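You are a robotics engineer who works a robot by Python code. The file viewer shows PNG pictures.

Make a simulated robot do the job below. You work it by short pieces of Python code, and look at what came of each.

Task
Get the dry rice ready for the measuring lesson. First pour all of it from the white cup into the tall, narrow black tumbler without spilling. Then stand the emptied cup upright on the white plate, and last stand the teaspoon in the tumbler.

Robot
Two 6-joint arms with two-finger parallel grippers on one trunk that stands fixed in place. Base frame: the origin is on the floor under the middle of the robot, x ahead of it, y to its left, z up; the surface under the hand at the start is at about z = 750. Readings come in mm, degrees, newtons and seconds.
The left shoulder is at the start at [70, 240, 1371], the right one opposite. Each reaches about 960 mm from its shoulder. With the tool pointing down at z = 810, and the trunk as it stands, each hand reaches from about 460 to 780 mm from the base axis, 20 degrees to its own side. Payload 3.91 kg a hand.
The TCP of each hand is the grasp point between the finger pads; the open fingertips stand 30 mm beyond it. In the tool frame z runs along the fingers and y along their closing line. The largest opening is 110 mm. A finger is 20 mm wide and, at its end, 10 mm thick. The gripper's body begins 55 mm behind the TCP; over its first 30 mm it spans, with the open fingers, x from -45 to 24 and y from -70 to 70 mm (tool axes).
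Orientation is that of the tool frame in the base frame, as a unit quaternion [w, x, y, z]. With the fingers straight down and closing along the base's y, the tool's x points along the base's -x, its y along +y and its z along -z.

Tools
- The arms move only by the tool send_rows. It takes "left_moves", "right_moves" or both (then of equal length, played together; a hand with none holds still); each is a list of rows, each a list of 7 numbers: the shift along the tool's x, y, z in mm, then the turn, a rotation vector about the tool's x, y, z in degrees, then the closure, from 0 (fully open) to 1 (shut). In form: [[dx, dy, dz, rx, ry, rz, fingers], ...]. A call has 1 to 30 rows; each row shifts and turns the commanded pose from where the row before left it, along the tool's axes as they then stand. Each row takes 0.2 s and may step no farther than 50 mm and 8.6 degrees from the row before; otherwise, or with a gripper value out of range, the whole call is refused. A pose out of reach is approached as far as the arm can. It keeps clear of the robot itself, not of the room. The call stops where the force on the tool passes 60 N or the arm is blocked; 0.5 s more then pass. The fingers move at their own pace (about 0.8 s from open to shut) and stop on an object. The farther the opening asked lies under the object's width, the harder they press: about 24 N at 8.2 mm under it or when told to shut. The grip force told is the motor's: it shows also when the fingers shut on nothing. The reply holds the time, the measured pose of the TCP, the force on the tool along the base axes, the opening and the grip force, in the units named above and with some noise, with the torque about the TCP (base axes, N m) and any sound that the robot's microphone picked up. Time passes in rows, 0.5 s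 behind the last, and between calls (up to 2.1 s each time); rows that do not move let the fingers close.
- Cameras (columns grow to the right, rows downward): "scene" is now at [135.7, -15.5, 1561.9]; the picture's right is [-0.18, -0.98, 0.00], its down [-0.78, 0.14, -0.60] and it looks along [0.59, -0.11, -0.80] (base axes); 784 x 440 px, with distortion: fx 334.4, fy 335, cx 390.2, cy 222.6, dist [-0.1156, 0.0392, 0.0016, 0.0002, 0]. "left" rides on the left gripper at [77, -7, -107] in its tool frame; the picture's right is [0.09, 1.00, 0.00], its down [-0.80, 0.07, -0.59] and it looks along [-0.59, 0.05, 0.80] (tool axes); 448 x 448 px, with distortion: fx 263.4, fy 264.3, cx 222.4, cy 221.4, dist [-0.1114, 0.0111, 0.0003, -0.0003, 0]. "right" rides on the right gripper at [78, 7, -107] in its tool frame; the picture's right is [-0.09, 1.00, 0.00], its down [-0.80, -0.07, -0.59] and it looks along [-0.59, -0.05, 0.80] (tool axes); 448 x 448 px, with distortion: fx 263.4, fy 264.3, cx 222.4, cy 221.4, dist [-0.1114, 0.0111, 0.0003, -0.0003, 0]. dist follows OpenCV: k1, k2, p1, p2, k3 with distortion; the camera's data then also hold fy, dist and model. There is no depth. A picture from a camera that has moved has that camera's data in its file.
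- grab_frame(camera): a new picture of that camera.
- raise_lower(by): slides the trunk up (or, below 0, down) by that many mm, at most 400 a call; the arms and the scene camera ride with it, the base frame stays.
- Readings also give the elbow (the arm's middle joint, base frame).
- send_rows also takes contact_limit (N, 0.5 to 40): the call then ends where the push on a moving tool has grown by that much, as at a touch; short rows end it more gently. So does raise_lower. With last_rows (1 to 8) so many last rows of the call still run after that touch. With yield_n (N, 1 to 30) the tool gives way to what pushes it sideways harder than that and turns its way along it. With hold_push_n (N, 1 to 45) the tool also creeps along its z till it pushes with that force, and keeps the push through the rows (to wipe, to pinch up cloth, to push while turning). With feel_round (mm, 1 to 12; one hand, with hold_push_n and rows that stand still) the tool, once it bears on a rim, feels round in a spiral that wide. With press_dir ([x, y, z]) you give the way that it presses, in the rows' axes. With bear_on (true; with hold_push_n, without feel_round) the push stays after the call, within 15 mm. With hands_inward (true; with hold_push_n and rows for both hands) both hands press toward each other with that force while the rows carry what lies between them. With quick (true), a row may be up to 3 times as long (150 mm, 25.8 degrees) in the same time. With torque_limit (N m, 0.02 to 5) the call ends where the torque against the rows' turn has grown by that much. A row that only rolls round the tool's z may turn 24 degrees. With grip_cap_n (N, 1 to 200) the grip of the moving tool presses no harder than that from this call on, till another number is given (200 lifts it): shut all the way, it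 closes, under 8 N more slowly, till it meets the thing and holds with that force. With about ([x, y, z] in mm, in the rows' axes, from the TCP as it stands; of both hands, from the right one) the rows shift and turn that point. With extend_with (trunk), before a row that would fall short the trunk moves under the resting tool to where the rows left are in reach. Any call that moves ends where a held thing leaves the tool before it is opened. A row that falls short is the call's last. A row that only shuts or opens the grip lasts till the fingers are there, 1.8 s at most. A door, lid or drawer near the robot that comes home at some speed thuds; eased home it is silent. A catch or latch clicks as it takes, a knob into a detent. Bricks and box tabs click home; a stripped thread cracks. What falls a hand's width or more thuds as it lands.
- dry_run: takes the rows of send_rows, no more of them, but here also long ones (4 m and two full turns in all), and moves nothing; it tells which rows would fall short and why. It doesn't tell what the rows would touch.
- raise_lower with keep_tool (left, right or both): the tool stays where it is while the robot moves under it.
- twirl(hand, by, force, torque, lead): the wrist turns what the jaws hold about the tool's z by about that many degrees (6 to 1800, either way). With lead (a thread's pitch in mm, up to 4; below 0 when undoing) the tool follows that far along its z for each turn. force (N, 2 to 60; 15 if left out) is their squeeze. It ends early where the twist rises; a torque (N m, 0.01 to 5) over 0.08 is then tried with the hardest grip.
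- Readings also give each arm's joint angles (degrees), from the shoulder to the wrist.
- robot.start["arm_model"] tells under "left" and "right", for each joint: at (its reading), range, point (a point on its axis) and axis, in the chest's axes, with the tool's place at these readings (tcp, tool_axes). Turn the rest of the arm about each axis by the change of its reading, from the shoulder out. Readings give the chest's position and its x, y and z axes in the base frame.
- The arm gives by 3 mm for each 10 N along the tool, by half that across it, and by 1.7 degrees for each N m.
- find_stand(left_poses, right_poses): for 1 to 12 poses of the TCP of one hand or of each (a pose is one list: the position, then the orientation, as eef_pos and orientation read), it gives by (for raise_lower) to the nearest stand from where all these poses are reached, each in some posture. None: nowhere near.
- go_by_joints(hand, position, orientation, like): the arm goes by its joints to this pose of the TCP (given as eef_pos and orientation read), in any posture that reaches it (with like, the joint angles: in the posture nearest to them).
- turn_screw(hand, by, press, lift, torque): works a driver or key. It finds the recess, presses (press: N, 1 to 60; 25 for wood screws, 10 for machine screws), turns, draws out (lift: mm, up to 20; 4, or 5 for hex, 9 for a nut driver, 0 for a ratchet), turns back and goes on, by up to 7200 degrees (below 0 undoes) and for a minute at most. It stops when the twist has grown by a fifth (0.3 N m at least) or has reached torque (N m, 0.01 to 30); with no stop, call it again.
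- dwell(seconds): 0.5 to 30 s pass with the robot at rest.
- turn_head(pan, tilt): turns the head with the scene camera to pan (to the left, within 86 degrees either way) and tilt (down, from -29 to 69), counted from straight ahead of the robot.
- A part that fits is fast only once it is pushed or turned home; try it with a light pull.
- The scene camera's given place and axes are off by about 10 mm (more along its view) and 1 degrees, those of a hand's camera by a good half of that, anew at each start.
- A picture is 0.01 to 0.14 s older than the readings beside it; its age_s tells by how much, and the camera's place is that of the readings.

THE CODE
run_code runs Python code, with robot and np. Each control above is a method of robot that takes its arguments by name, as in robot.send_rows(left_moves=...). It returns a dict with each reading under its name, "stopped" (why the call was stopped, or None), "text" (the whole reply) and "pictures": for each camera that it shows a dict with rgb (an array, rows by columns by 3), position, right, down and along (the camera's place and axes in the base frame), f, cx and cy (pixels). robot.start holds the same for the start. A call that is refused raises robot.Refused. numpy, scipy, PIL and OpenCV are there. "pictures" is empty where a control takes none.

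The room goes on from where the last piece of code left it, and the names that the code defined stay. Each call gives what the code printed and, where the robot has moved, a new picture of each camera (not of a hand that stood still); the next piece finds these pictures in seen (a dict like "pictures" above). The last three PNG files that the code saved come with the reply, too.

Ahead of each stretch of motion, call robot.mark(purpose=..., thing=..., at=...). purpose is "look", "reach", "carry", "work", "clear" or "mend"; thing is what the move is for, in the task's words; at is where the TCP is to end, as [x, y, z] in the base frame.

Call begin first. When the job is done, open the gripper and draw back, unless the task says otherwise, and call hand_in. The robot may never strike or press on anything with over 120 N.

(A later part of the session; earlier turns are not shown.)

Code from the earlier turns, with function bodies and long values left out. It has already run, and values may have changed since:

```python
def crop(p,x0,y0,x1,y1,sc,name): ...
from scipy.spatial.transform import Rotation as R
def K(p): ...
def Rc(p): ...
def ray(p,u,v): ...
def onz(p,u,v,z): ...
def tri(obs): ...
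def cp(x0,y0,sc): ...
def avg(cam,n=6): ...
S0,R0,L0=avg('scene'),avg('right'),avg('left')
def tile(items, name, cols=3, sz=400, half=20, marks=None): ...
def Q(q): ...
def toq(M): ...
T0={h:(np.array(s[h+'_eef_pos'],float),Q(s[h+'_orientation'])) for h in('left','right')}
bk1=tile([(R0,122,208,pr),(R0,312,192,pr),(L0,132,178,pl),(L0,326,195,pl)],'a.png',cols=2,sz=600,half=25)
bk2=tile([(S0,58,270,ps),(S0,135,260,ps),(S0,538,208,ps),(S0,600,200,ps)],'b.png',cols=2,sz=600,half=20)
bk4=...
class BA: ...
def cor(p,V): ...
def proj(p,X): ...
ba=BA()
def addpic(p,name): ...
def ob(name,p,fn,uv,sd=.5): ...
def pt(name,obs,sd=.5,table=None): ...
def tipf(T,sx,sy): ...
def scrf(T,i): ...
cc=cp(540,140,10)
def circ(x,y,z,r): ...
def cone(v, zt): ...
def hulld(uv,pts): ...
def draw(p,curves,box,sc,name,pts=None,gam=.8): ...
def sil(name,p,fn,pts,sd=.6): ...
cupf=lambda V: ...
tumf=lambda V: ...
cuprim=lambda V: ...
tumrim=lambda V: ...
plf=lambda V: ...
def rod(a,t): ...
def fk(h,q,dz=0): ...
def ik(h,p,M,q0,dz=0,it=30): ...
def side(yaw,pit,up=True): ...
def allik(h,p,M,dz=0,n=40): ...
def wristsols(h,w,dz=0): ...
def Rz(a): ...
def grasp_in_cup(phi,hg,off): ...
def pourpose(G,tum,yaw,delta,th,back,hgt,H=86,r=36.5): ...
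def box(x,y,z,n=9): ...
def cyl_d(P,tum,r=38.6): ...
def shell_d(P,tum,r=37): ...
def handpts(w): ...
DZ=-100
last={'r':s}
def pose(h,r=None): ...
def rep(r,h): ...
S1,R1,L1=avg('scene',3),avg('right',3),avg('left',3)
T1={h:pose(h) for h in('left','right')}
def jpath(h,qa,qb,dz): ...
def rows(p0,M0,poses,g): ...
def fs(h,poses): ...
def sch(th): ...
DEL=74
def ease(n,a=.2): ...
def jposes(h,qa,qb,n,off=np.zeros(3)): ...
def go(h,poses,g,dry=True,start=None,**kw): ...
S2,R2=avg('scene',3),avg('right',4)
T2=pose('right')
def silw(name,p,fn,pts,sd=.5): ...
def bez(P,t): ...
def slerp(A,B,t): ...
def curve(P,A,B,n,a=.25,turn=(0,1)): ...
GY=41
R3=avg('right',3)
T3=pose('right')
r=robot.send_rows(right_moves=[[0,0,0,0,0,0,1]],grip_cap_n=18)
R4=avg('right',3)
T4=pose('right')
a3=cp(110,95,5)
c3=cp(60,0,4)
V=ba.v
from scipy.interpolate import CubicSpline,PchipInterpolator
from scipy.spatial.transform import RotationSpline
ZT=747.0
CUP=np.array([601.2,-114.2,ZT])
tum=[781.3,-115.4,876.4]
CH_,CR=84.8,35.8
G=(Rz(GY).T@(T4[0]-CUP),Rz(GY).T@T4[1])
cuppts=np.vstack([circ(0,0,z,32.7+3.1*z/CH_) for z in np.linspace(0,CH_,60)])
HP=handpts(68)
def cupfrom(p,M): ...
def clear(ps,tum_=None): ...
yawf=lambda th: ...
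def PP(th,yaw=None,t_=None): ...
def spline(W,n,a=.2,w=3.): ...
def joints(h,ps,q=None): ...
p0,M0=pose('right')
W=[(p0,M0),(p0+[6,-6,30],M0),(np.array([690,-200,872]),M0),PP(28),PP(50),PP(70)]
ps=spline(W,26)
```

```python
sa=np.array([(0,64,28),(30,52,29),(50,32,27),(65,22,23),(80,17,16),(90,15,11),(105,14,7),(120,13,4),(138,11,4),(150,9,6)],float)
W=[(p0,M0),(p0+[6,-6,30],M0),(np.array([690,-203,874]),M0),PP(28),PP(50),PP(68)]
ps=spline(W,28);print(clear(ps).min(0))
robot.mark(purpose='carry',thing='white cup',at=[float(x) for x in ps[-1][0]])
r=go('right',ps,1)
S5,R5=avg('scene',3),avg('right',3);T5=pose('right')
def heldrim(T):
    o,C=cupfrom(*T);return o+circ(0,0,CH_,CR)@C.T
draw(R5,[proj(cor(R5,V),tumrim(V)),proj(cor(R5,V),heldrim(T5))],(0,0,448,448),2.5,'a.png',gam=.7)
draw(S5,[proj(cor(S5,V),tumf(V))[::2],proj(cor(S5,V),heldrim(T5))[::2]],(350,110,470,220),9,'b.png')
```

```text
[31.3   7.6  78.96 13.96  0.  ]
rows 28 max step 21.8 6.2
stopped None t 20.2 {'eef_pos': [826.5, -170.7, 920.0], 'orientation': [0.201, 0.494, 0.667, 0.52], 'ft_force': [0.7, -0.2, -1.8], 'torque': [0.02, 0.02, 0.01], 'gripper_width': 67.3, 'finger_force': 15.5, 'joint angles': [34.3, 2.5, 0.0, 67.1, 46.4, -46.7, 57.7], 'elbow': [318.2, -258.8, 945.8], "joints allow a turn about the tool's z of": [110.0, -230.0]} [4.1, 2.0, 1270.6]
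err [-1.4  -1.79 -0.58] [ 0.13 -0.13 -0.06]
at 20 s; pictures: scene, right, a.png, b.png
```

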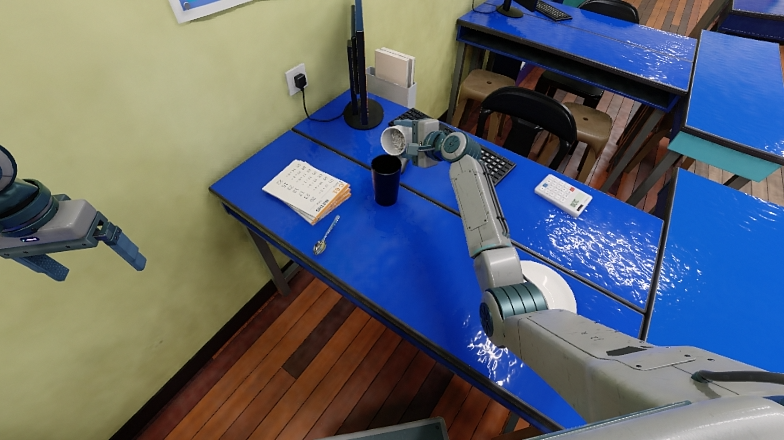

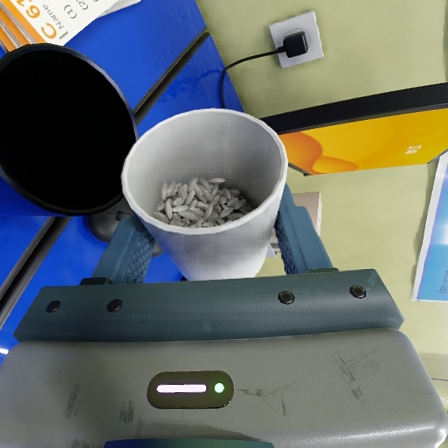

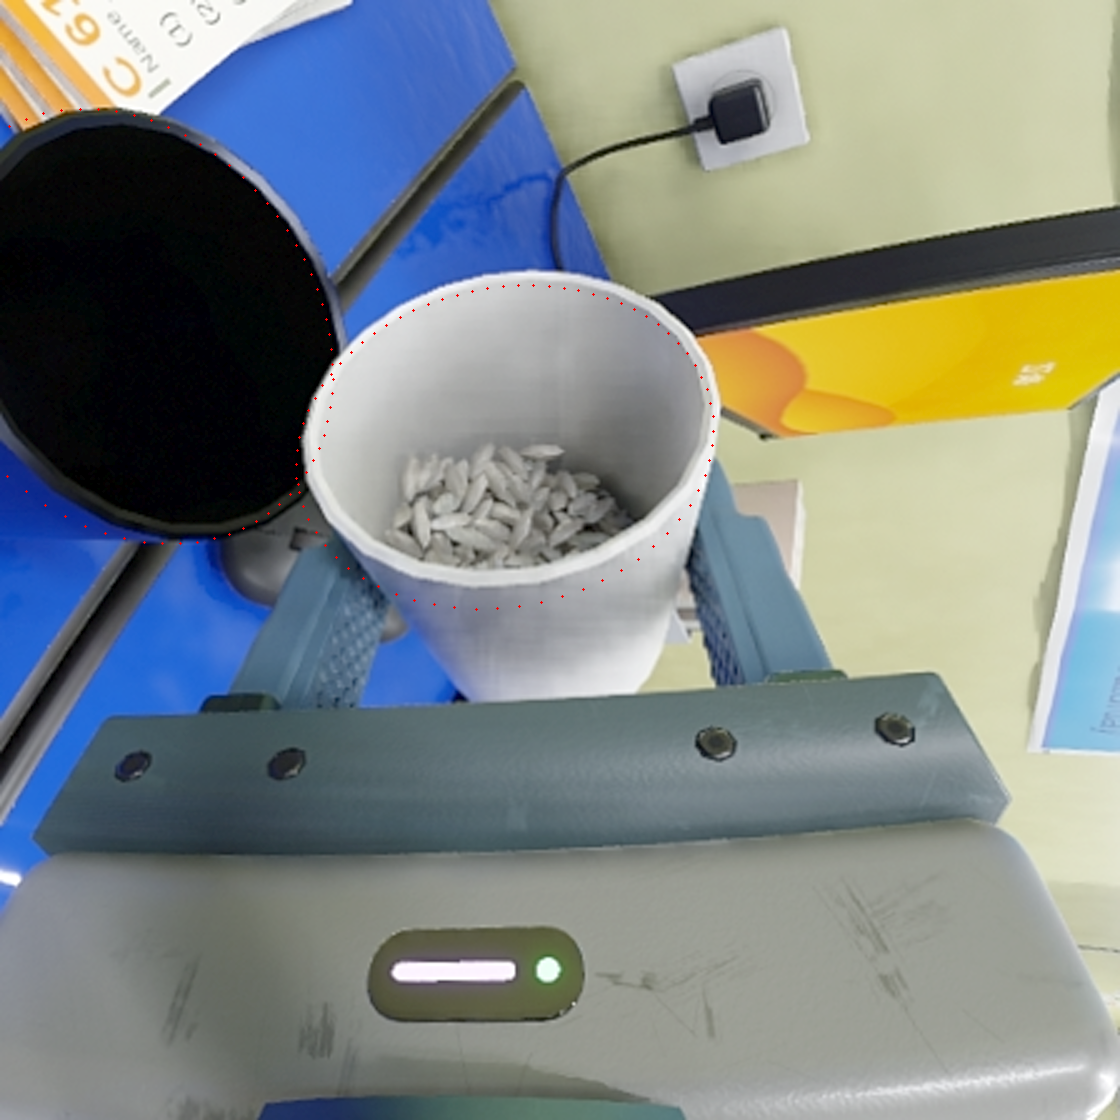

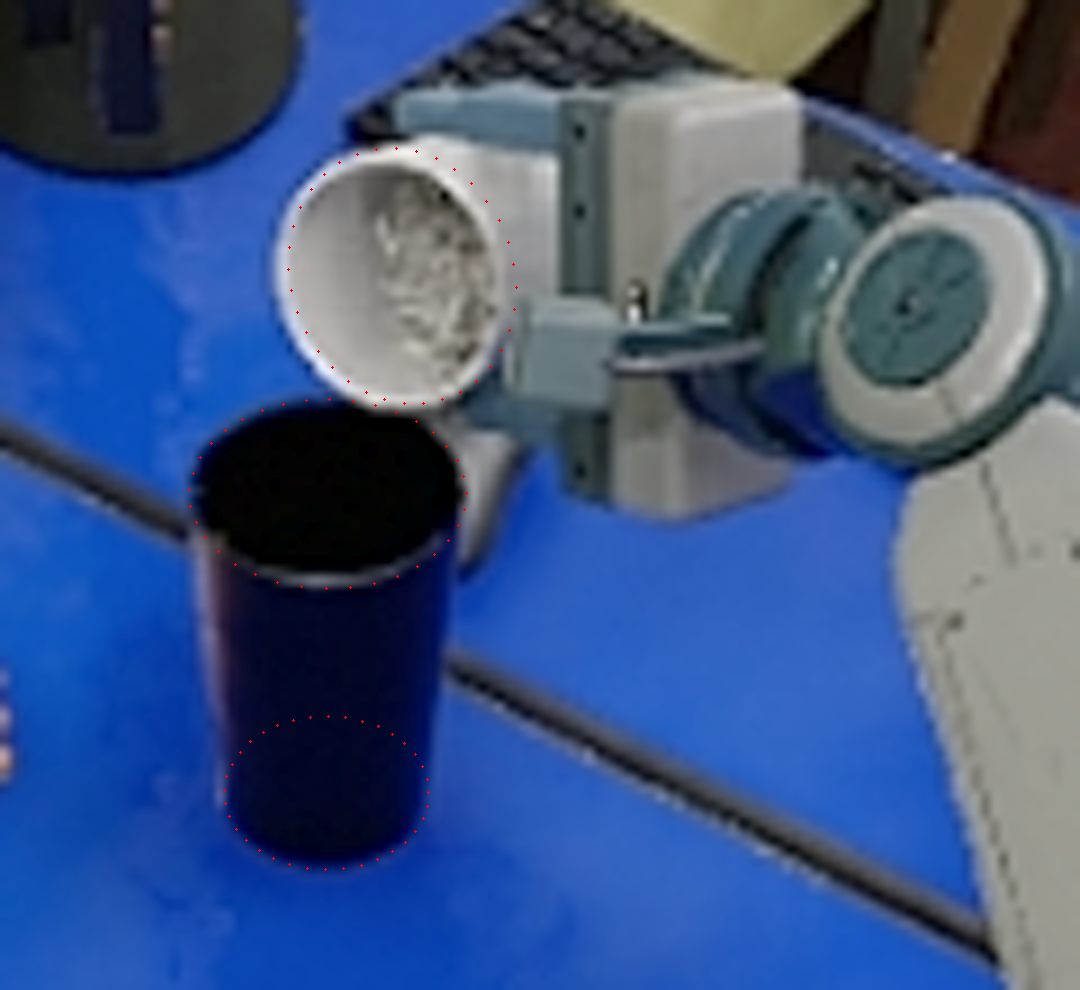

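```python
for p,T in[(R0,T0['right']),(R1,T1['right']),(R2,T2),(R3,T3),(R4,T4),(R5,T5)]:
    print(T[1].T@(p['position']-T[0]),np.degrees(R.from_matrix(Rc(p)@T[1]).as_rotvec()))
print(seen['right']['position'],R5['position'],r['pictures']['right']['position'])
draw(R5,[proj(cor(R5,V),tumrim(V))],(0,30,180,230),6,'a.png',gam=.55)
```

```text
[  80.1     6.71 -106.59] [ 27.54  30.27 -91.44]
[  77.6     6.71 -107.19] [ 27.58  30.21 -91.48]
[  75.51    5.82 -107.29] [ 27.65  30.03 -91.55]
[  76.26    5.06 -109.13] [ 27.69  30.06 -91.66]
[  76.18    5.09 -109.2 ] [ 27.59  30.04 -91.58]
[  79.56    6.82 -106.99] [ 27.73  30.23 -91.47]
Traceback (most recent call last):
  File "code32", line 4, in <module>
    print(seen['right']['position'],R5['position'],r['pictures']['right']['position'])
                                                   ~~~~~~~~~~~~~^^^^^^^^^
KeyError: 'right'
at 20 s; pictures: none, as the robot has not moved
```

```python
draw(R5,[],(0,30,180,230),6,'a.png',gam=.55)
draw(R5,[],(110,95,310,290),5,'b.png',gam=1.3)
for p,T in[(L0,T0['left']),(L1,T1['left'])]:
    print(T[1].T@(p['position']-T[0]),np.degrees(R.from_matrix(Rc(p)@T[1]).as_rotvec()))
for p in(S0,S1,S2,S5): print(p['position'],p['along']*100)
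```

```text
[  77.39   -6.29 -107.57] [ 29.18  26.89 -81.86]
[  76.7    -6.18 -107.71] [ 29.37  26.98 -81.79]
[ 135.7  -15.5 1561.9] [ 59.32 -10.92 -79.76]
[ 135.3  -15.  1461.7] [ 59.36 -10.89 -79.74]
[ 135.2  -14.3 1461.8] [ 59.36 -10.93 -79.73]
[ 137.2  -14.  1461.6] [ 59.26 -10.95 -79.8 ]
at 20 s; pictures: a.png, b.png
```

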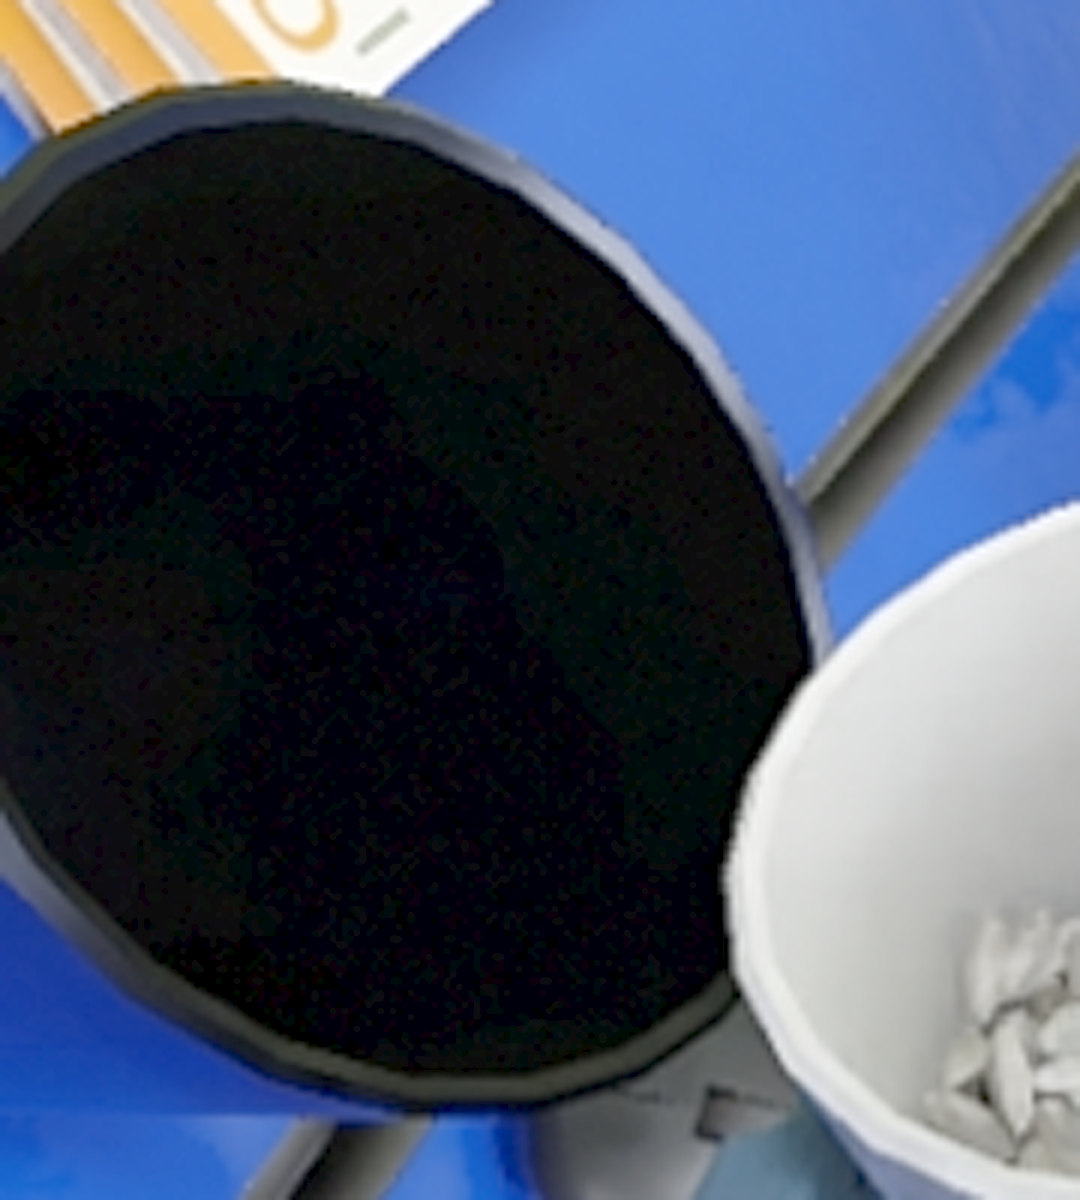

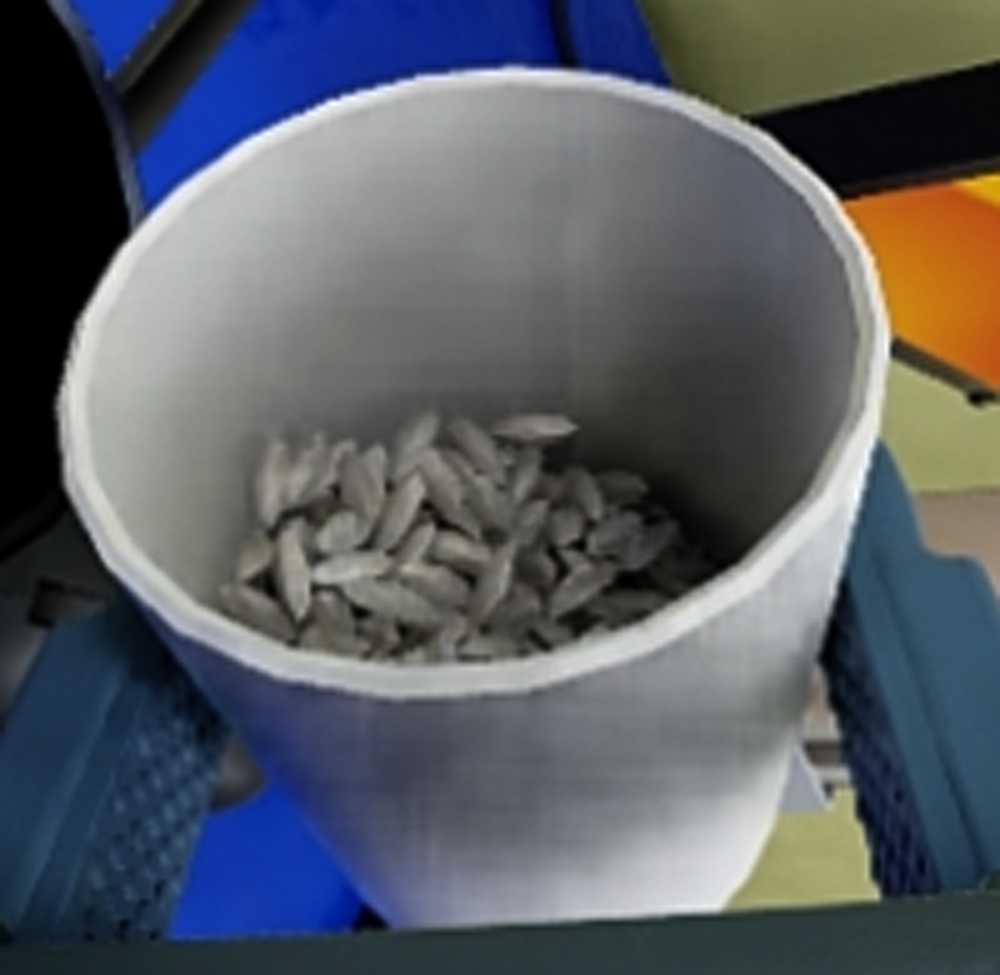

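```python
MOUNT={'right':(np.array([77.6,6.7,-107.3]),R.from_matrix([Rc(p)@T[1] for p,T in[(R0,T0['right']),(R1,T1['right']),(R2,T2),(R3,T3),(R5,T5)]]).mean().as_matrix()),
       'left':(np.array([77.4,-6.7,-107.3]),R.from_matrix([Rc(p)@T[1] for p,T in[(L0,T0['left']),(L1,T1['left'])]]).mean().as_matrix())}
def tool(p,V):
    j=V['j_'+p['name']];t,Mr=MOUNT[p['cam']];Mc=R.from_rotvec(np.radians(j[3:])).as_matrix().T@Rc(p);M=Mc.T@Mr
    return p['position']+j[:3]-M@t,M
def addpic(p,name,T=None):
    p['name']=name;ba.var('j_'+name,np.zeros(6),sd=[1,1,.8,.1,.1,.1])
    if T is not None: ba.res['T_'+name]=lambda V:(tool(p,V)[0]-T[0])/1.5
for p,n,T in[(S0,'S0',None),(R0,'R0',T0['right']),(L0,'L0',T0['left']),(R2,'R2',T2),(R3,'R3',T3),(R5,'R5',T5),(S5,'S5',None)]: addpic(p,n,T)
def on(p,f): return lambda V:(lambda T:T[0]+np.array(f(V))@T[1].T)(tool(p,V))
tipl=lambda sx,sy:(lambda V:V['tip']*[sx,sy,1])
scrl=lambda i:(lambda V:[V['scr'][0],[-V['scr'][2],-V['scr'][1],V['scr'][1],V['scr'][2]][i],V['scr'][3]])
for (sx,sy),xy in zip([(1,-1),(-1,-1),(1,1),(-1,1)],[(325,135),(424,432),(820,157),(785,480)]): ob(f'tip{sx}{sy}',R0,on(R0,tipl(sx,sy)),bk1(*xy),.6)
for (sx,sy),xy in zip([(1,-1),(-1,-1),(1,1),(-1,1)],[(380,738),(412,1085),(884,738),(777,1055)]): ob(f'tip{sx}{sy}',L0,on(L0,tipl(sx,sy)),bk1(*xy),.6)
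for P_,n,sx,sy,xy in [(L0,'l',1,1,(402,458)),(L0,'l',-1,1,(477,293)),(L0,'l',1,-1,(948,465)),(R0,'r',1,1,(295,1085)),(R0,'r',1,-1,(830,1088)),(R0,'r',-1,-1,(745,960))]: ob(f'tip{n}{sx}{sy}',S0,on(P_,tipl(sx,sy)),bk2(*xy),.6)
for i,xy in enumerate([(153,154),(456,156),(753,156),(1049,149)]): ob(f'scr{i}',R0,on(R0,scrl(i)),bk4(*xy),.4)
for i,xy in enumerate([(158,453),(456,459),(755,453),(1057,455)]): ob(f'scr{i}',L0,on(L0,scrl(i)),bk4(*xy),.4)
for i,xy in enumerate([(843,401),(724,414),(433,448),(312,462)]): ob(f'scr{i}',S0,on(R0,scrl(i)),cc(*xy),.4)
ledl=lambda V:V['led']
ob('led',R0,on(R0,ledl),bk4(153,759),.4);ob('led',L0,on(L0,ledl),bk4(455,752),.4);ob('led',S0,on(R0,ledl),cc(632,322),.6)
ba.var('tip',[10,55,30],sd=[.7,.4,.6])
ba.var('held',np.zeros(5),sd=[4,4,4,.7,.7])
def heldf(V): # rim in tool frame
    h=V['held'];X=circ(0,0,0,V['cup'][4])@R.from_rotvec(np.radians([h[3],h[4],0])).as_matrix().T+[0,0,CH_]+h[:3]
    return (X-G[0])@G[1]
a5=cp(0,30,6);s5=cp(350,110,9)
sil('tumrim',R5,tumrim,[a5(*x) for x in[(50,140),(165,88),(275,78),(385,96),(520,160),(635,255),(740,380),(805,510),(830,630),(735,1010),(630,1080),(520,1110),(400,1103),(270,1062),(140,985),(30,870)]],1.2)
silw('held',R5,on(R5,heldf),[a3(*x) for x in[(520,66),(330,99),(178,186),(78,320),(57,415),(108,570),(235,668),(400,700),(590,673),(755,595),(872,445),(891,340),(835,195),(695,92)]],.7)
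silw('held',S5,on(R5,heldf),[s5(*x) for x in[(380,146),(305,182),(275,265),(305,360),(400,412),(470,385)]],.5)
sil('tumrim',S5,tumrim,[s5(*x) for x in[(320,399),(235,420),(190,495),(230,560),(325,588),(425,560),(467,490)]],.5)
sil('tumsil',S5,tumf,[s5(*x) for x in[(325,868),(250,845),(400,845),(430,780),(448,640)]],.6)
for i,xy in[(3,(579,131)),(2,(579,211)),(0,(580,470))]: ob(f'scr{i}',S5,on(R5,scrl(i)),s5(*xy),.4)
ba.solve(False);V=ba.v
for k in('zt','cup','tum','plate','cam_right','cam_left','cam_scene','tip','held','j_R0','j_R2','j_R3','j_R5','j_S5'): print(k,V[k],ba.sd[k])
Tt=tool(R5,V);print('tool-read',Tt[0]-T5[0])
X=on(R5,heldf)(V);lip=X[X[:,2].argmin()];tc=np.r_[V['tum'][:2],V['zt']+V['tum'][2]];d=Rz(yawf(68)+DEL)
print('rim centre rel',d.T@(X.mean(0)-tc),'lip',d.T@(lip-tc),tc)
X2=heldrim(PP(68));print('planned',d.T@(X2.mean(0)-tum))
```

```text
cost 53.24322692958867
zt [748.58] [1.18]
cup [ 601.58 -113.84   85.38   32.88   36.05] [0.8  0.61 0.76 0.28 0.26]
tum [ 782.36 -114.99  129.79   32.88   39.67] [1.04 0.63 0.75 0.39 0.23]
plate [ 407.99 -400.25   20.55  100.19] [1.02 0.94 1.86 0.42]
cam_right [ 5.03 -4.77 -7.52  0.25  0.1  -0.14] [0.18 0.45 0.84 0.09 0.08 0.07]
cam_left [-5.99  1.95 -2.82 -0.19  0.23 -0.39] [0.21 0.48 0.83 0.13 0.1  0.07]
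cam_scene [ -5.08 -11.76  -0.82   0.41   0.08  -0.82] [1.89 1.59 1.46 0.12 0.14 0.12]
tip [ 9.63 55.65 29.82] [0.15 0.28 0.53]
held [ 1.62 -0.76  2.03 -0.26 -0.12] [0.82 0.2  0.85 0.41 0.39]
j_R0 [ 1.37  0.51 -0.25 -0.    0.02  0.04] [0.84 0.75 0.62 0.09 0.08 0.08]
j_R2 [ 0.41 -0.56  0.4   0.04  0.01  0.09] [0.63 0.6  0.61 0.08 0.08 0.09]
j_R3 [ 0.94  0.23  0.46 -0.01 -0.02 -0.06] [0.6  0.54 0.58 0.08 0.09 0.09]
j_R5 [-0.33 -1.27 -0.19 -0.02 -0.01 -0.02] [0.72 0.65 0.59 0.1  0.1  0.1 ]
j_S5 [ 0.01 -0.08 -0.07 -0.   -0.    0.02] [0.96 0.93 0.77 0.08 0.08 0.1 ]
tool-read [-0.9  0.3  0.3]
rim centre rel [-31.34   1.79  53.53] lip [-18.01   2.32  20.04] [ 782.36 -114.99  878.37]
planned [-34.41   0.    54.79]
at 20 s; pictures: none, as the robot has not moved
```

```python
G_old=G;h=V['held'];Gn=(G[0]-h[:3],G[1])
def heldf(V,G=G_old):
    h=V['held'];X=circ(0,0,0,V['cup'][4])@R.from_rotvec(np.radians([h[3],h[4],0])).as_matrix().T+[0,0,CH_]+h[:3]
    return (X-G[0])@G[1]
for k in('held@R5','held@S5'): ba.res.pop(k)
G=Gn;tum=[782.4,-115.0,878.3];ZT=748.6;CR=36
sa=np.array([(0,64,28),(30,52,29),(50,32,27),(68,18,20.3),(80,16,15),(90,15,9.5),(100,14,5),(105,14,3.5),(120,13,0.5),(138,12,0),(150,10,2)],float)
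yawf=lambda th:np.interp(th,[20,50,68],[36,58,65.2])
ths=np.arange(68,151,6);print(np.c_[ths,clear([PP(t) for t in ths]),joints('right',[PP(t) for t in ths])].round(1))
print(PP(68)[0]-Tt[0])
ths=68+np.cumsum([1.5,2.5,3,3,3,3,2.5,2.5,2,2]+[1.5]*4+[1.0]*10)
ps=[PP(t) for t in ths];print(ths[-1])
assert clear(ps)[:,:4].min()>5
robot.mark(purpose='work',thing='rice in the white cup',at=[float(x) for x in PP(138)[0]])
r=go('right',ps,1,start=Tt);cmd=ps[-1];th_now=ths[-1]
S6,R6=avg('scene',2),avg('right',2);T6=pose('right')
draw(R6,[proj(cor(R6,V),tumrim(V))],(0,0,448,448),2.5,'a.png',gam=.7)
draw(S6,[proj(cor(S6,V),tumf(V))[::2]],(340,110,460,230),9,'b.png')
```

```text
[[ 68.   32.2   7.   78.   11.9  68.   35.2   2.1   0.   65.1  46.5 -46.2  56.9   0.2]
 [ 74.   31.3   8.3  73.4  11.9  74.   33.8   1.5   0.   67.   45.3 -43.5  52.4   0. ]
 [ 80.   30.6   9.2  68.8  11.8  80.   32.4   0.8   0.   68.6  44.5 -40.7  47.5   0. ]
 [ 86.   29.4  10.2  63.6  11.1  86.   31.1   0.1   0.   69.9  44.4 -37.8  41.8   0. ]
 [ 92.   28.7  10.5  59.   10.3  92.   29.8  -0.6   0.   70.9  45.  -34.7  35.5   0. ]
 [ 98.   27.4  10.5  55.2   9.9  98.   28.6  -1.2   0.   71.7  46.5 -31.7  28.3   0. ]
 [104.   26.6  10.8  52.4  10.1 104.   27.5  -1.8   0.   72.2  49.2 -28.8  20.    0. ]
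 [110.   26.1  11.1  50.7  11.1 110.   26.5  -2.4   0.   72.6  53.3 -26.1  10.4   0. ]
 [116.   25.2  11.5  49.9  12.3 116.   25.5  -2.9   0.   72.8  59.1 -23.7  -0.9   0. ]
 [122.   24.4  12.1  49.5  13.8 122.   24.7  -3.4   0.   72.7  66.8 -21.9 -14.    0. ]
 [128.   23.9  13.5  49.5  13.6 128.   23.9  -3.7   0.   72.4  76.2 -20.8 -28.8   0. ]
 [134.   23.5  15.2  49.2  13.  134.   23.3  -4.1   0.   71.9  86.8 -20.6 -44.7   0. ]
 [140.   23.2  16.8  48.3  12.5 140.   22.8  -4.3   0.   71.2  97.2 -21.3 -60.4   0. ]
 [146.   23.   19.1  46.3  12.3 146.   22.4  -4.5   0.   70.4 106.2 -23.  -74.6   0. ]]
[1.38 1.29 0.04]
109.0
rows 24 max step 2.3 3.0
stopped None t 25.4 {'eef_pos': [804.0, -149.2, 933.2], 'orientation': [0.477, 0.279, 0.691, 0.466], 'ft_force': [-0.1, 0.0, -1.2], 'torque': [-0.07, 0.02, 0.01], 'gripper_width': 67.3, 'finger_force': 16.5, 'joint angles': [26.2, -2.2, 0.0, 73.9, 51.6, -27.1, 13.4], 'elbow': [268.7, -222.7, 915.0], "joints allow a turn about the tool's z of": [160.0, -180.0]} [3.8, 2.3, 1270.6]
err [ 0.54 -0.4   2.27] [ 0.19 -0.02  0.18]
at 26 s; pictures: scene, right, a.png, b.png
```

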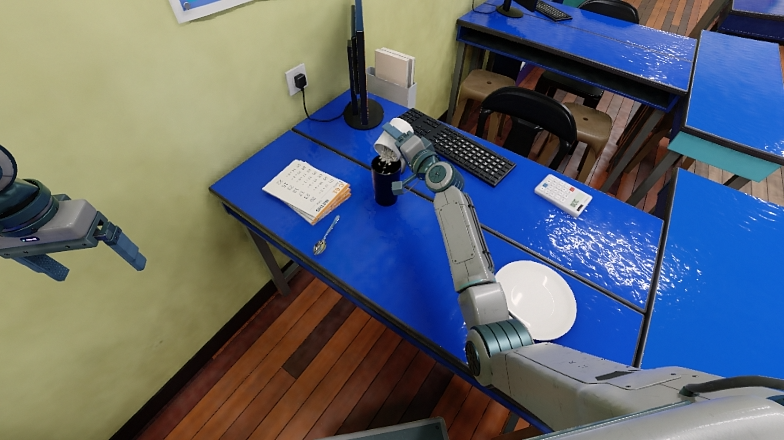

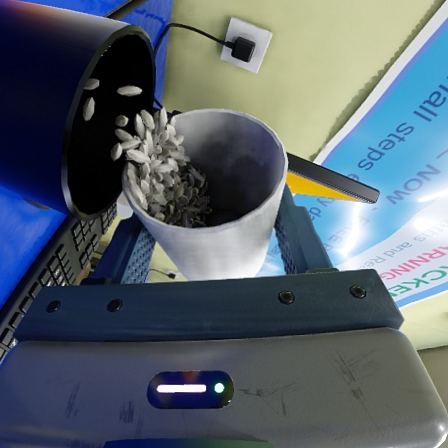

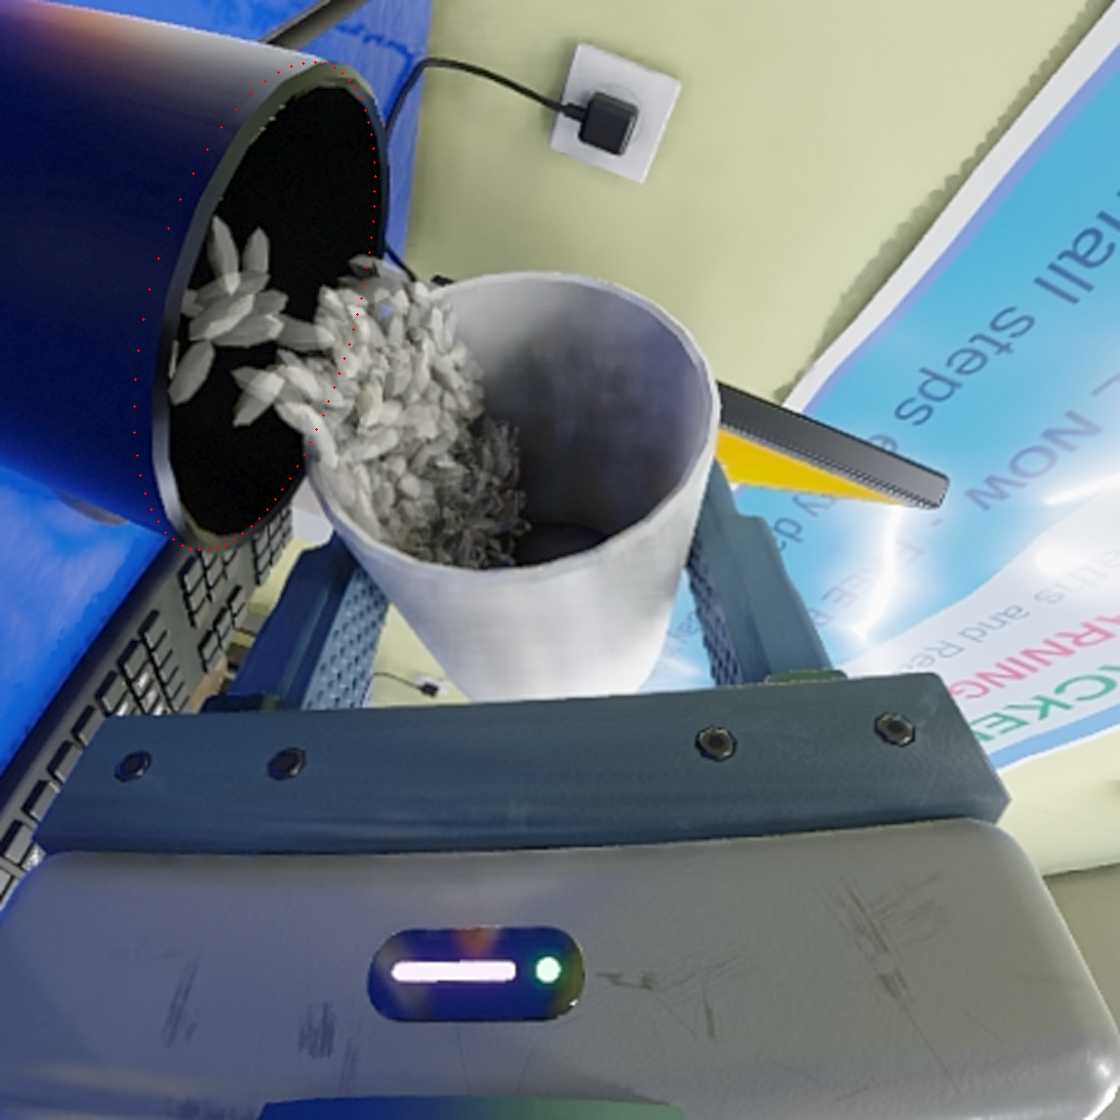

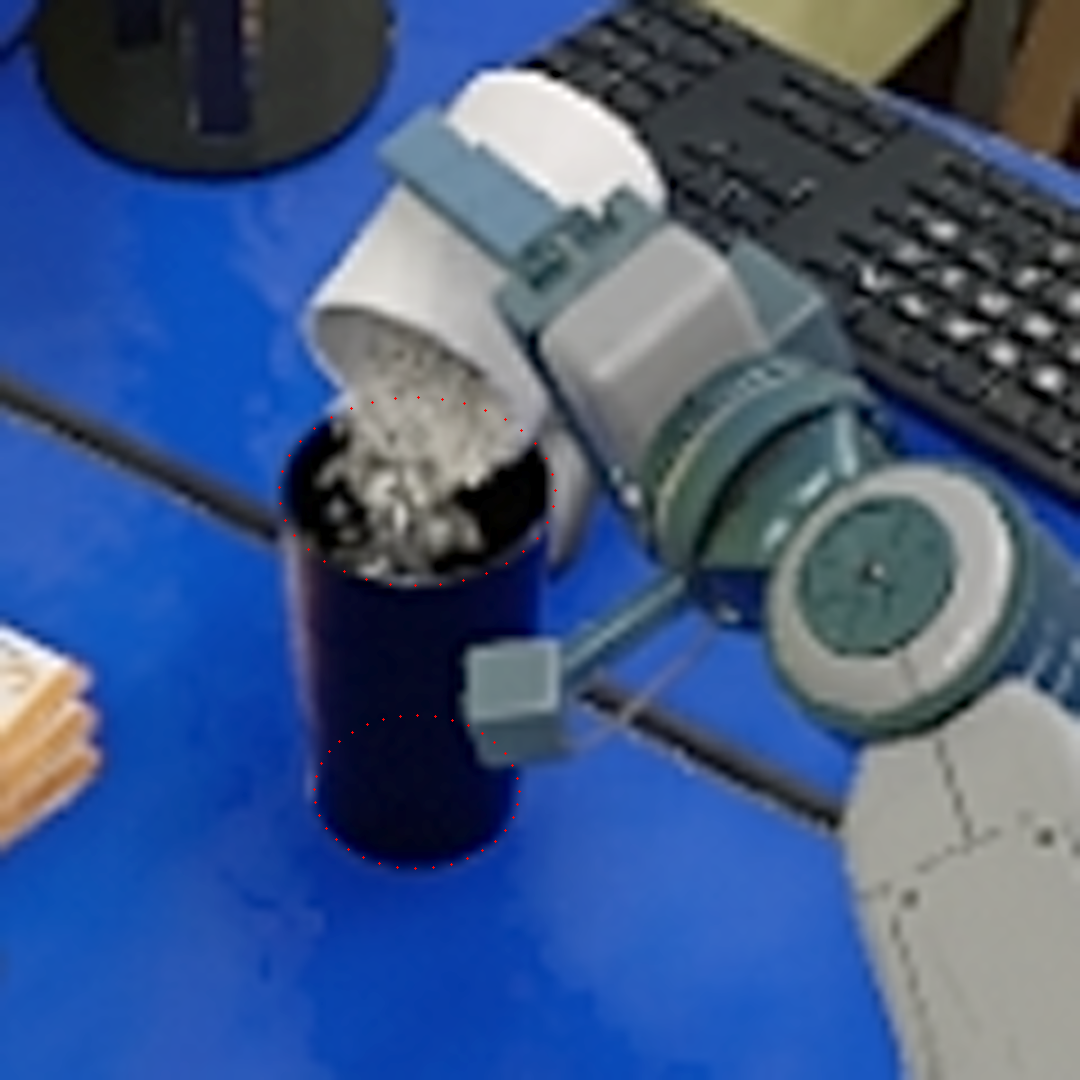

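```python
ths=th_now+np.cumsum([.8]*6+[1.2]*4+[2]*7+[1.2,0,0])
ps=[PP(t) for t in ths];print(ths[-1],clear(ps).min(0))
r=go('right',ps,1,start=cmd);cmd=ps[-1];th_now=ths[-1]
S7,R7=avg('scene',3),avg('right',3);T7=pose('right')
draw(R7,[],(0,0,448,448),2.5,'a.png',gam=.55)
draw(S7,[],(260,90,520,290),5,'b.png')
```

```text
133.8 [ 23.53  11.13  49.26  11.07 109.8 ]
rows 20 max step 2.0 2.0
stopped None t 31.9 {'eef_pos': [786.0, -132.5, 935.6], 'orientation': [0.617, 0.131, 0.662, 0.404], 'ft_force': [0.0, -0.9, -1.2], 'mean force': [-0.3, 0.02, -1.21], 'torque': [-0.03, 0.02, 0.05], 'gripper_width': 67.1, 'finger_force': 15.8, 'joint angles': [22.8, -3.9, 0.0, 73.3, 84.9, -20.8, -42.0], 'elbow': [245.1, -209.8, 904.2], "joints allow a turn about the tool's z of": [210.0, -130.0]} [3.9, 1.2, 1269.5]
err [1.23 0.17 1.66] [0.28 0.06 0.18]
at 32 s; pictures: scene, right, a.png, b.png
```

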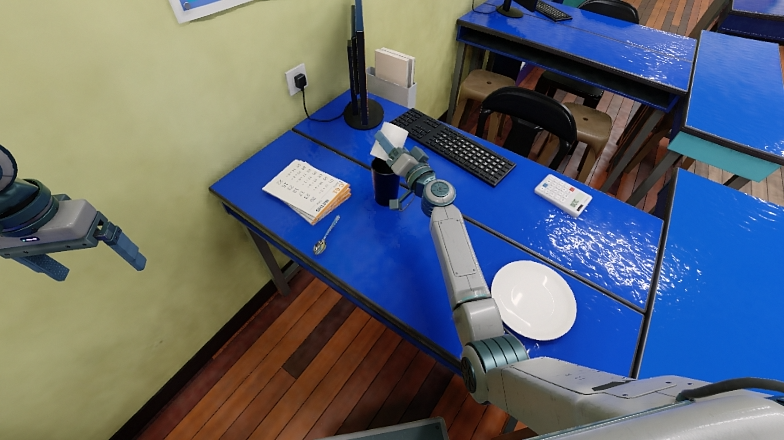

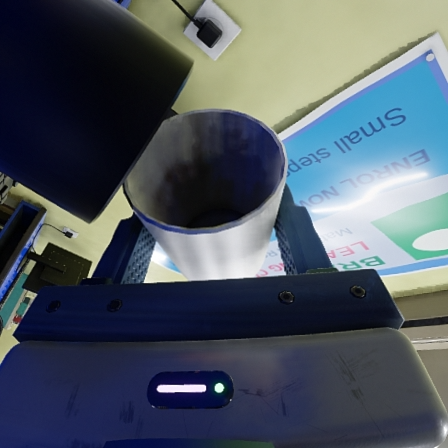

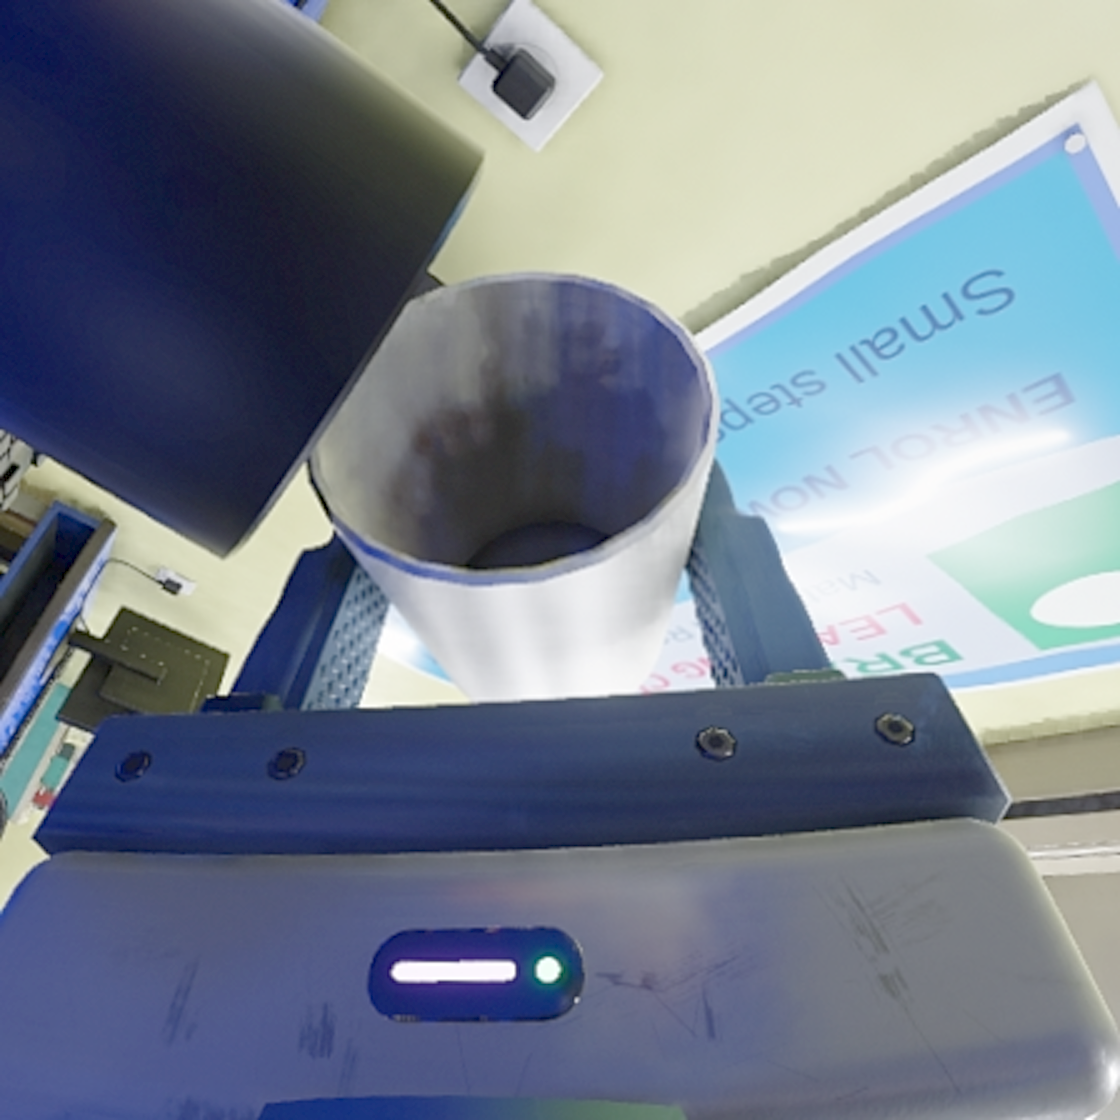

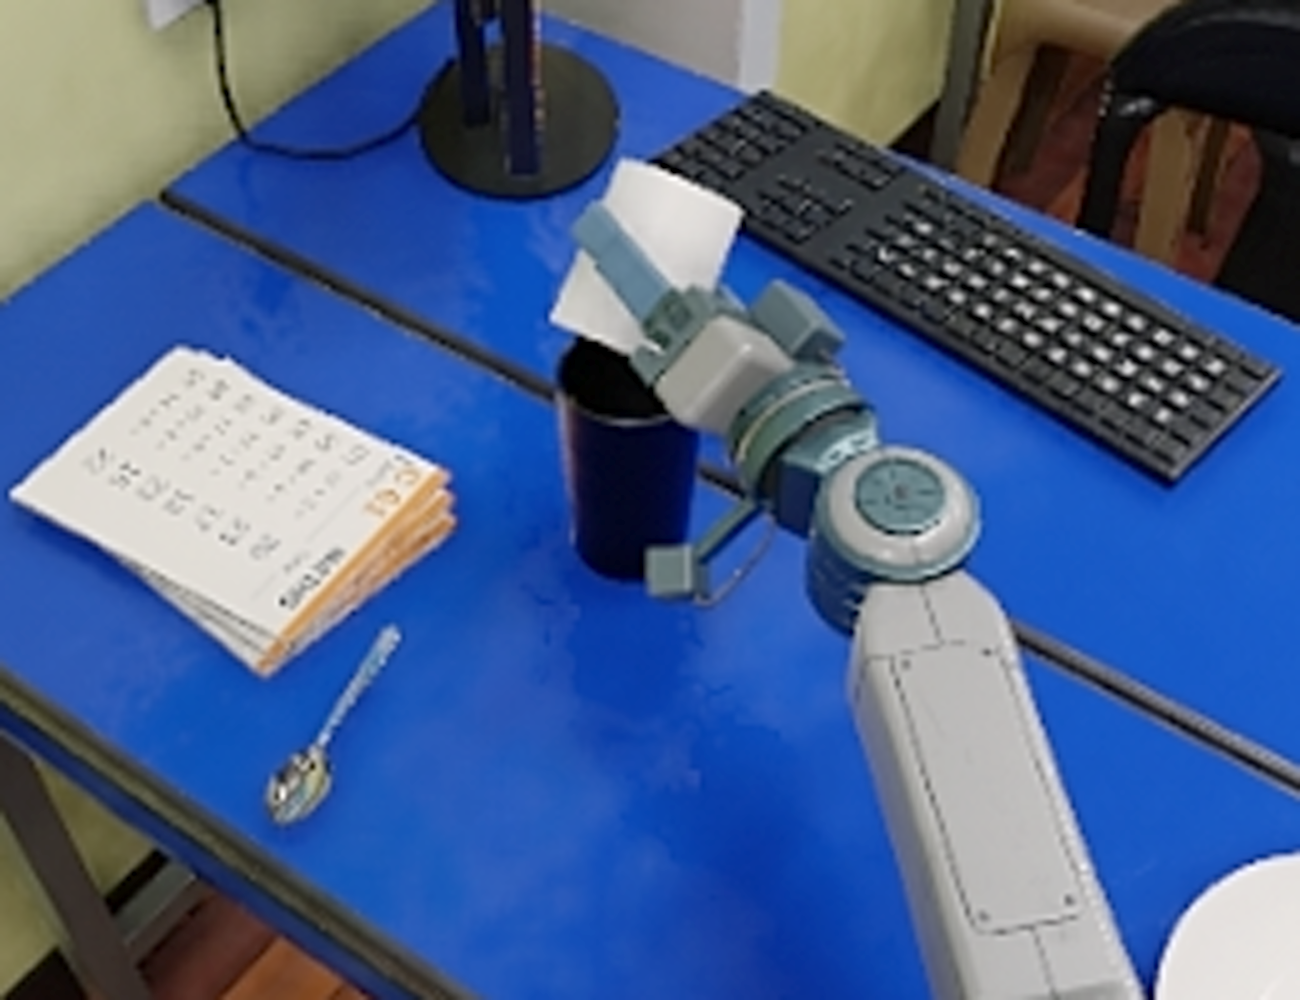

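```python
PY=53;PL=np.array([409,-399.5,ZT+5.5]);pl_=PL+Rz(PY)@G[0];Mp=Rz(PY)@G[1]
a_=PP(105);b_=PP(60,58);c_=PP(20,53)
W=[cmd,(a_[0]+[-6,-12,12],a_[1]),(np.array([780,-232,935]),b_[1]),(np.array([680,-305,893]),c_[1]),(np.array([520,-375,850]),Mp),(pl_+[30,8,38],Mp),(pl_+[0,0,14],Mp)]
ps=spline(W,30,a=.15,w=3.5)
A=np.array(rows(*cmd,ps,1))
bot=[(cupfrom(p,M)[0]+cuppts@cupfrom(p,M)[1].T)[:,2].min() for p,M in ps]
print(np.c_[[p for p,M in ps],bot,clear(ps),joints('right',ps),np.linalg.norm(A[:,:3],axis=1),np.linalg.norm(A[:,3:6],axis=1)].round())
```

```text
[[ 786. -135.  935.  879.   24.   15.   50.   13.  132.   24.   -4.    0.   72.   82.  -21.  -38.    0.    3.    2.]
 [ 789. -139.  936.  881.   26.   16.   51.   14.  128.   24.   -4.    0.   73.   75.  -21.  -27.    0.    5.    4.]
 [ 792. -144.  938.  884.   30.   18.   53.   15.  122.   25.   -3.    0.   74.   65.  -22.  -12.    0.    7.    6.]
 [ 796. -152.  940.  888.   35.   20.   56.   16.  115.   25.   -2.    0.   75.   56.  -25.    4.    0.    9.    7.]
 [ 800. -161.  942.  893.   42.   23.   63.   18.  107.   26.   -1.    0.   75.   49.  -29.   19.    0.   10.    8.]
 [ 801. -172.  943.  898.   49.   25.   73.   21.   99.   27.    0.    0.   76.   45.  -33.   31.    0.   10.    8.]
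 [ 801. -183.  943.  903.   58.   27.   85.   25.   91.   28.    2.    0.   76.   42.  -37.   42.    0.   11.    8.]
 [ 799. -195.  942.  901.   68.   30.   98.   30.   83.   29.    3.    0.   77.   41.  -41.   52.    0.   12.    8.]
 [ 795. -207.  941.  895.   79.   34.  112.   35.   75.   29.    5.    0.   78.   41.  -45.   61.    0.   13.    8.]
 [ 789. -219.  939.  888.   91.   40.  126.   42.   68.   29.    7.    0.   78.   42.  -48.   68.    0.   14.    8.]
 [ 780. -231.  935.  881.  104.   47.  140.   49.   60.   28.    8.    0.   79.   44.  -51.   75.    0.   15.    7.]
 [ 770. -243.  931.  875.  119.   56.  155.   57.   53.   28.   10.    0.   80.   46.  -54.   82.    0.   16.    7.]
 [ 758. -255.  926.  868.  134.   67.  170.   66.   46.   27.   12.    0.   81.   50.  -56.   87.    0.   18.    7.]
 [ 743. -266.  920.  861.  151.   81.  185.   77.   40.   25.   15.    0.   81.   54.  -58.   92.    0.   19.    7.]
 [ 727. -277.  913.  855.  169.   96.  201.   90.   34.   24.   17.    0.   82.   58.  -59.   96.    0.   21.    6.]
 [ 709. -288.  905.  848.  188.  114.  218.  104.   28.   21.   19.    0.   83.   63.  -59.  100.    0.   22.    6.]
 [ 690. -300.  897.  841.  207.  133.  236.  121.   22.   19.   22.    0.   84.   68.  -60.  103.    0.   24.    5.]
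 [ 669. -311.  889.  834.  228.  154.  254.  139.   17.   16.   24.    0.   85.   73.  -60.  105.    0.   25.    5.]
 [ 647. -322.  880.  827.  249.  176.  274.  160.   13.   14.   27.    0.   86.   78.  -59.  106.    0.   26.    5.]
 [ 624. -333.  871.  821.  272.  200.  294.  182.    9.   10.   29.    0.   87.   84.  -59.  107.    0.   27.    4.]
 [ 600. -344.  864.  815.  295.  223.  315.  205.    6.    7.   32.    0.   88.   89.  -58.  107.    0.   28.    3.]
 [ 574. -355.  857.  810.  319.  246.  336.  230.    3.    3.   35.    0.   89.   94.  -57.  106.    0.   29.    3.]
 [ 547. -366.  852.  806.  344.  271.  359.  256.    1.   -1.   38.    0.   91.  100.  -55.  105.    0.   29.    2.]
 [ 518. -376.  850.  804.  369.  296.  383.  283.    0.   -6.   42.    0.   93.  106.  -53.  103.    0.   30.    1.]
 [ 489. -385.  849.  804.  394.  322.  408.  311.    0.  -12.   46.    0.   95.  112.  -49.  100.    0.   31.    0.]
 [ 460. -393.  847.  801.  418.  347.  433.  339.    0.  -18.   50.    0.   98.  119.  -46.   95.    0.   30.    0.]
 [ 435. -400.  839.  794.  440.  370.  453.  362.    0.  -23.   52.    0.   98.  125.  -43.   89.    0.   27.    0.]
 [ 418. -405.  828.  783.  454.  385.  466.  378.    0.  -25.   53.    0.   98.  128.  -43.   84.    0.   21.    0.]
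 [ 407. -408.  819.  773.  463.  395.  474.  388.    0.  -27.   53.    0.   97.  130.  -43.   81.    0.   15.    0.]
 [ 402. -409.  814.  768.  468.  400.  478.  394.    0.  -28.   53.    0.   97.  131.  -43.   80.    0.    8.    0.]]
at 32 s; pictures: none, as the robot has not moved
```

```python
robot.mark(purpose='carry',thing='emptied cup',at=[float(x) for x in pl_])
r=go('right',ps,1,start=cmd);cmd=ps[-1]
S8,R8=avg('scene',4),avg('right',3);T8=pose('right')
draw(R8,[proj(cor(R8,V),plf(V)),proj(cor(R8,V),circ(408,-400.2,754,33))],(0,0,448,448),2.5,'a.png',gam=1.5)
draw(S8,[proj(cor(S8,V),tumf(V))[::3]],(250,90,600,360),4,'b.png')
```

```text
rows 30 max step 31.0 8.0
stopped None t 39.1 {'eef_pos': [402.5, -408.5, 814.0], 'orientation': [-0.248, 0.746, 0.371, 0.494], 'ft_force': [-0.9, -0.7, -1.0], 'torque': [-0.01, -0.01, -0.02], 'gripper_width': 67.1, 'finger_force': 15.9, 'joint angles': [-28.2, 53.1, 0.0, 97.2, 131.8, -42.8, 79.3], 'elbow': [-28.3, -571.4, 1045.4], "joints allow a turn about the tool's z of": [90.0, -250.0]} [2.4, 0.7, 1270.4]
err [0.96 0.76 0.33] [0.24 0.1  0.03]
at 39 s; pictures: scene, right, a.png, b.png
```

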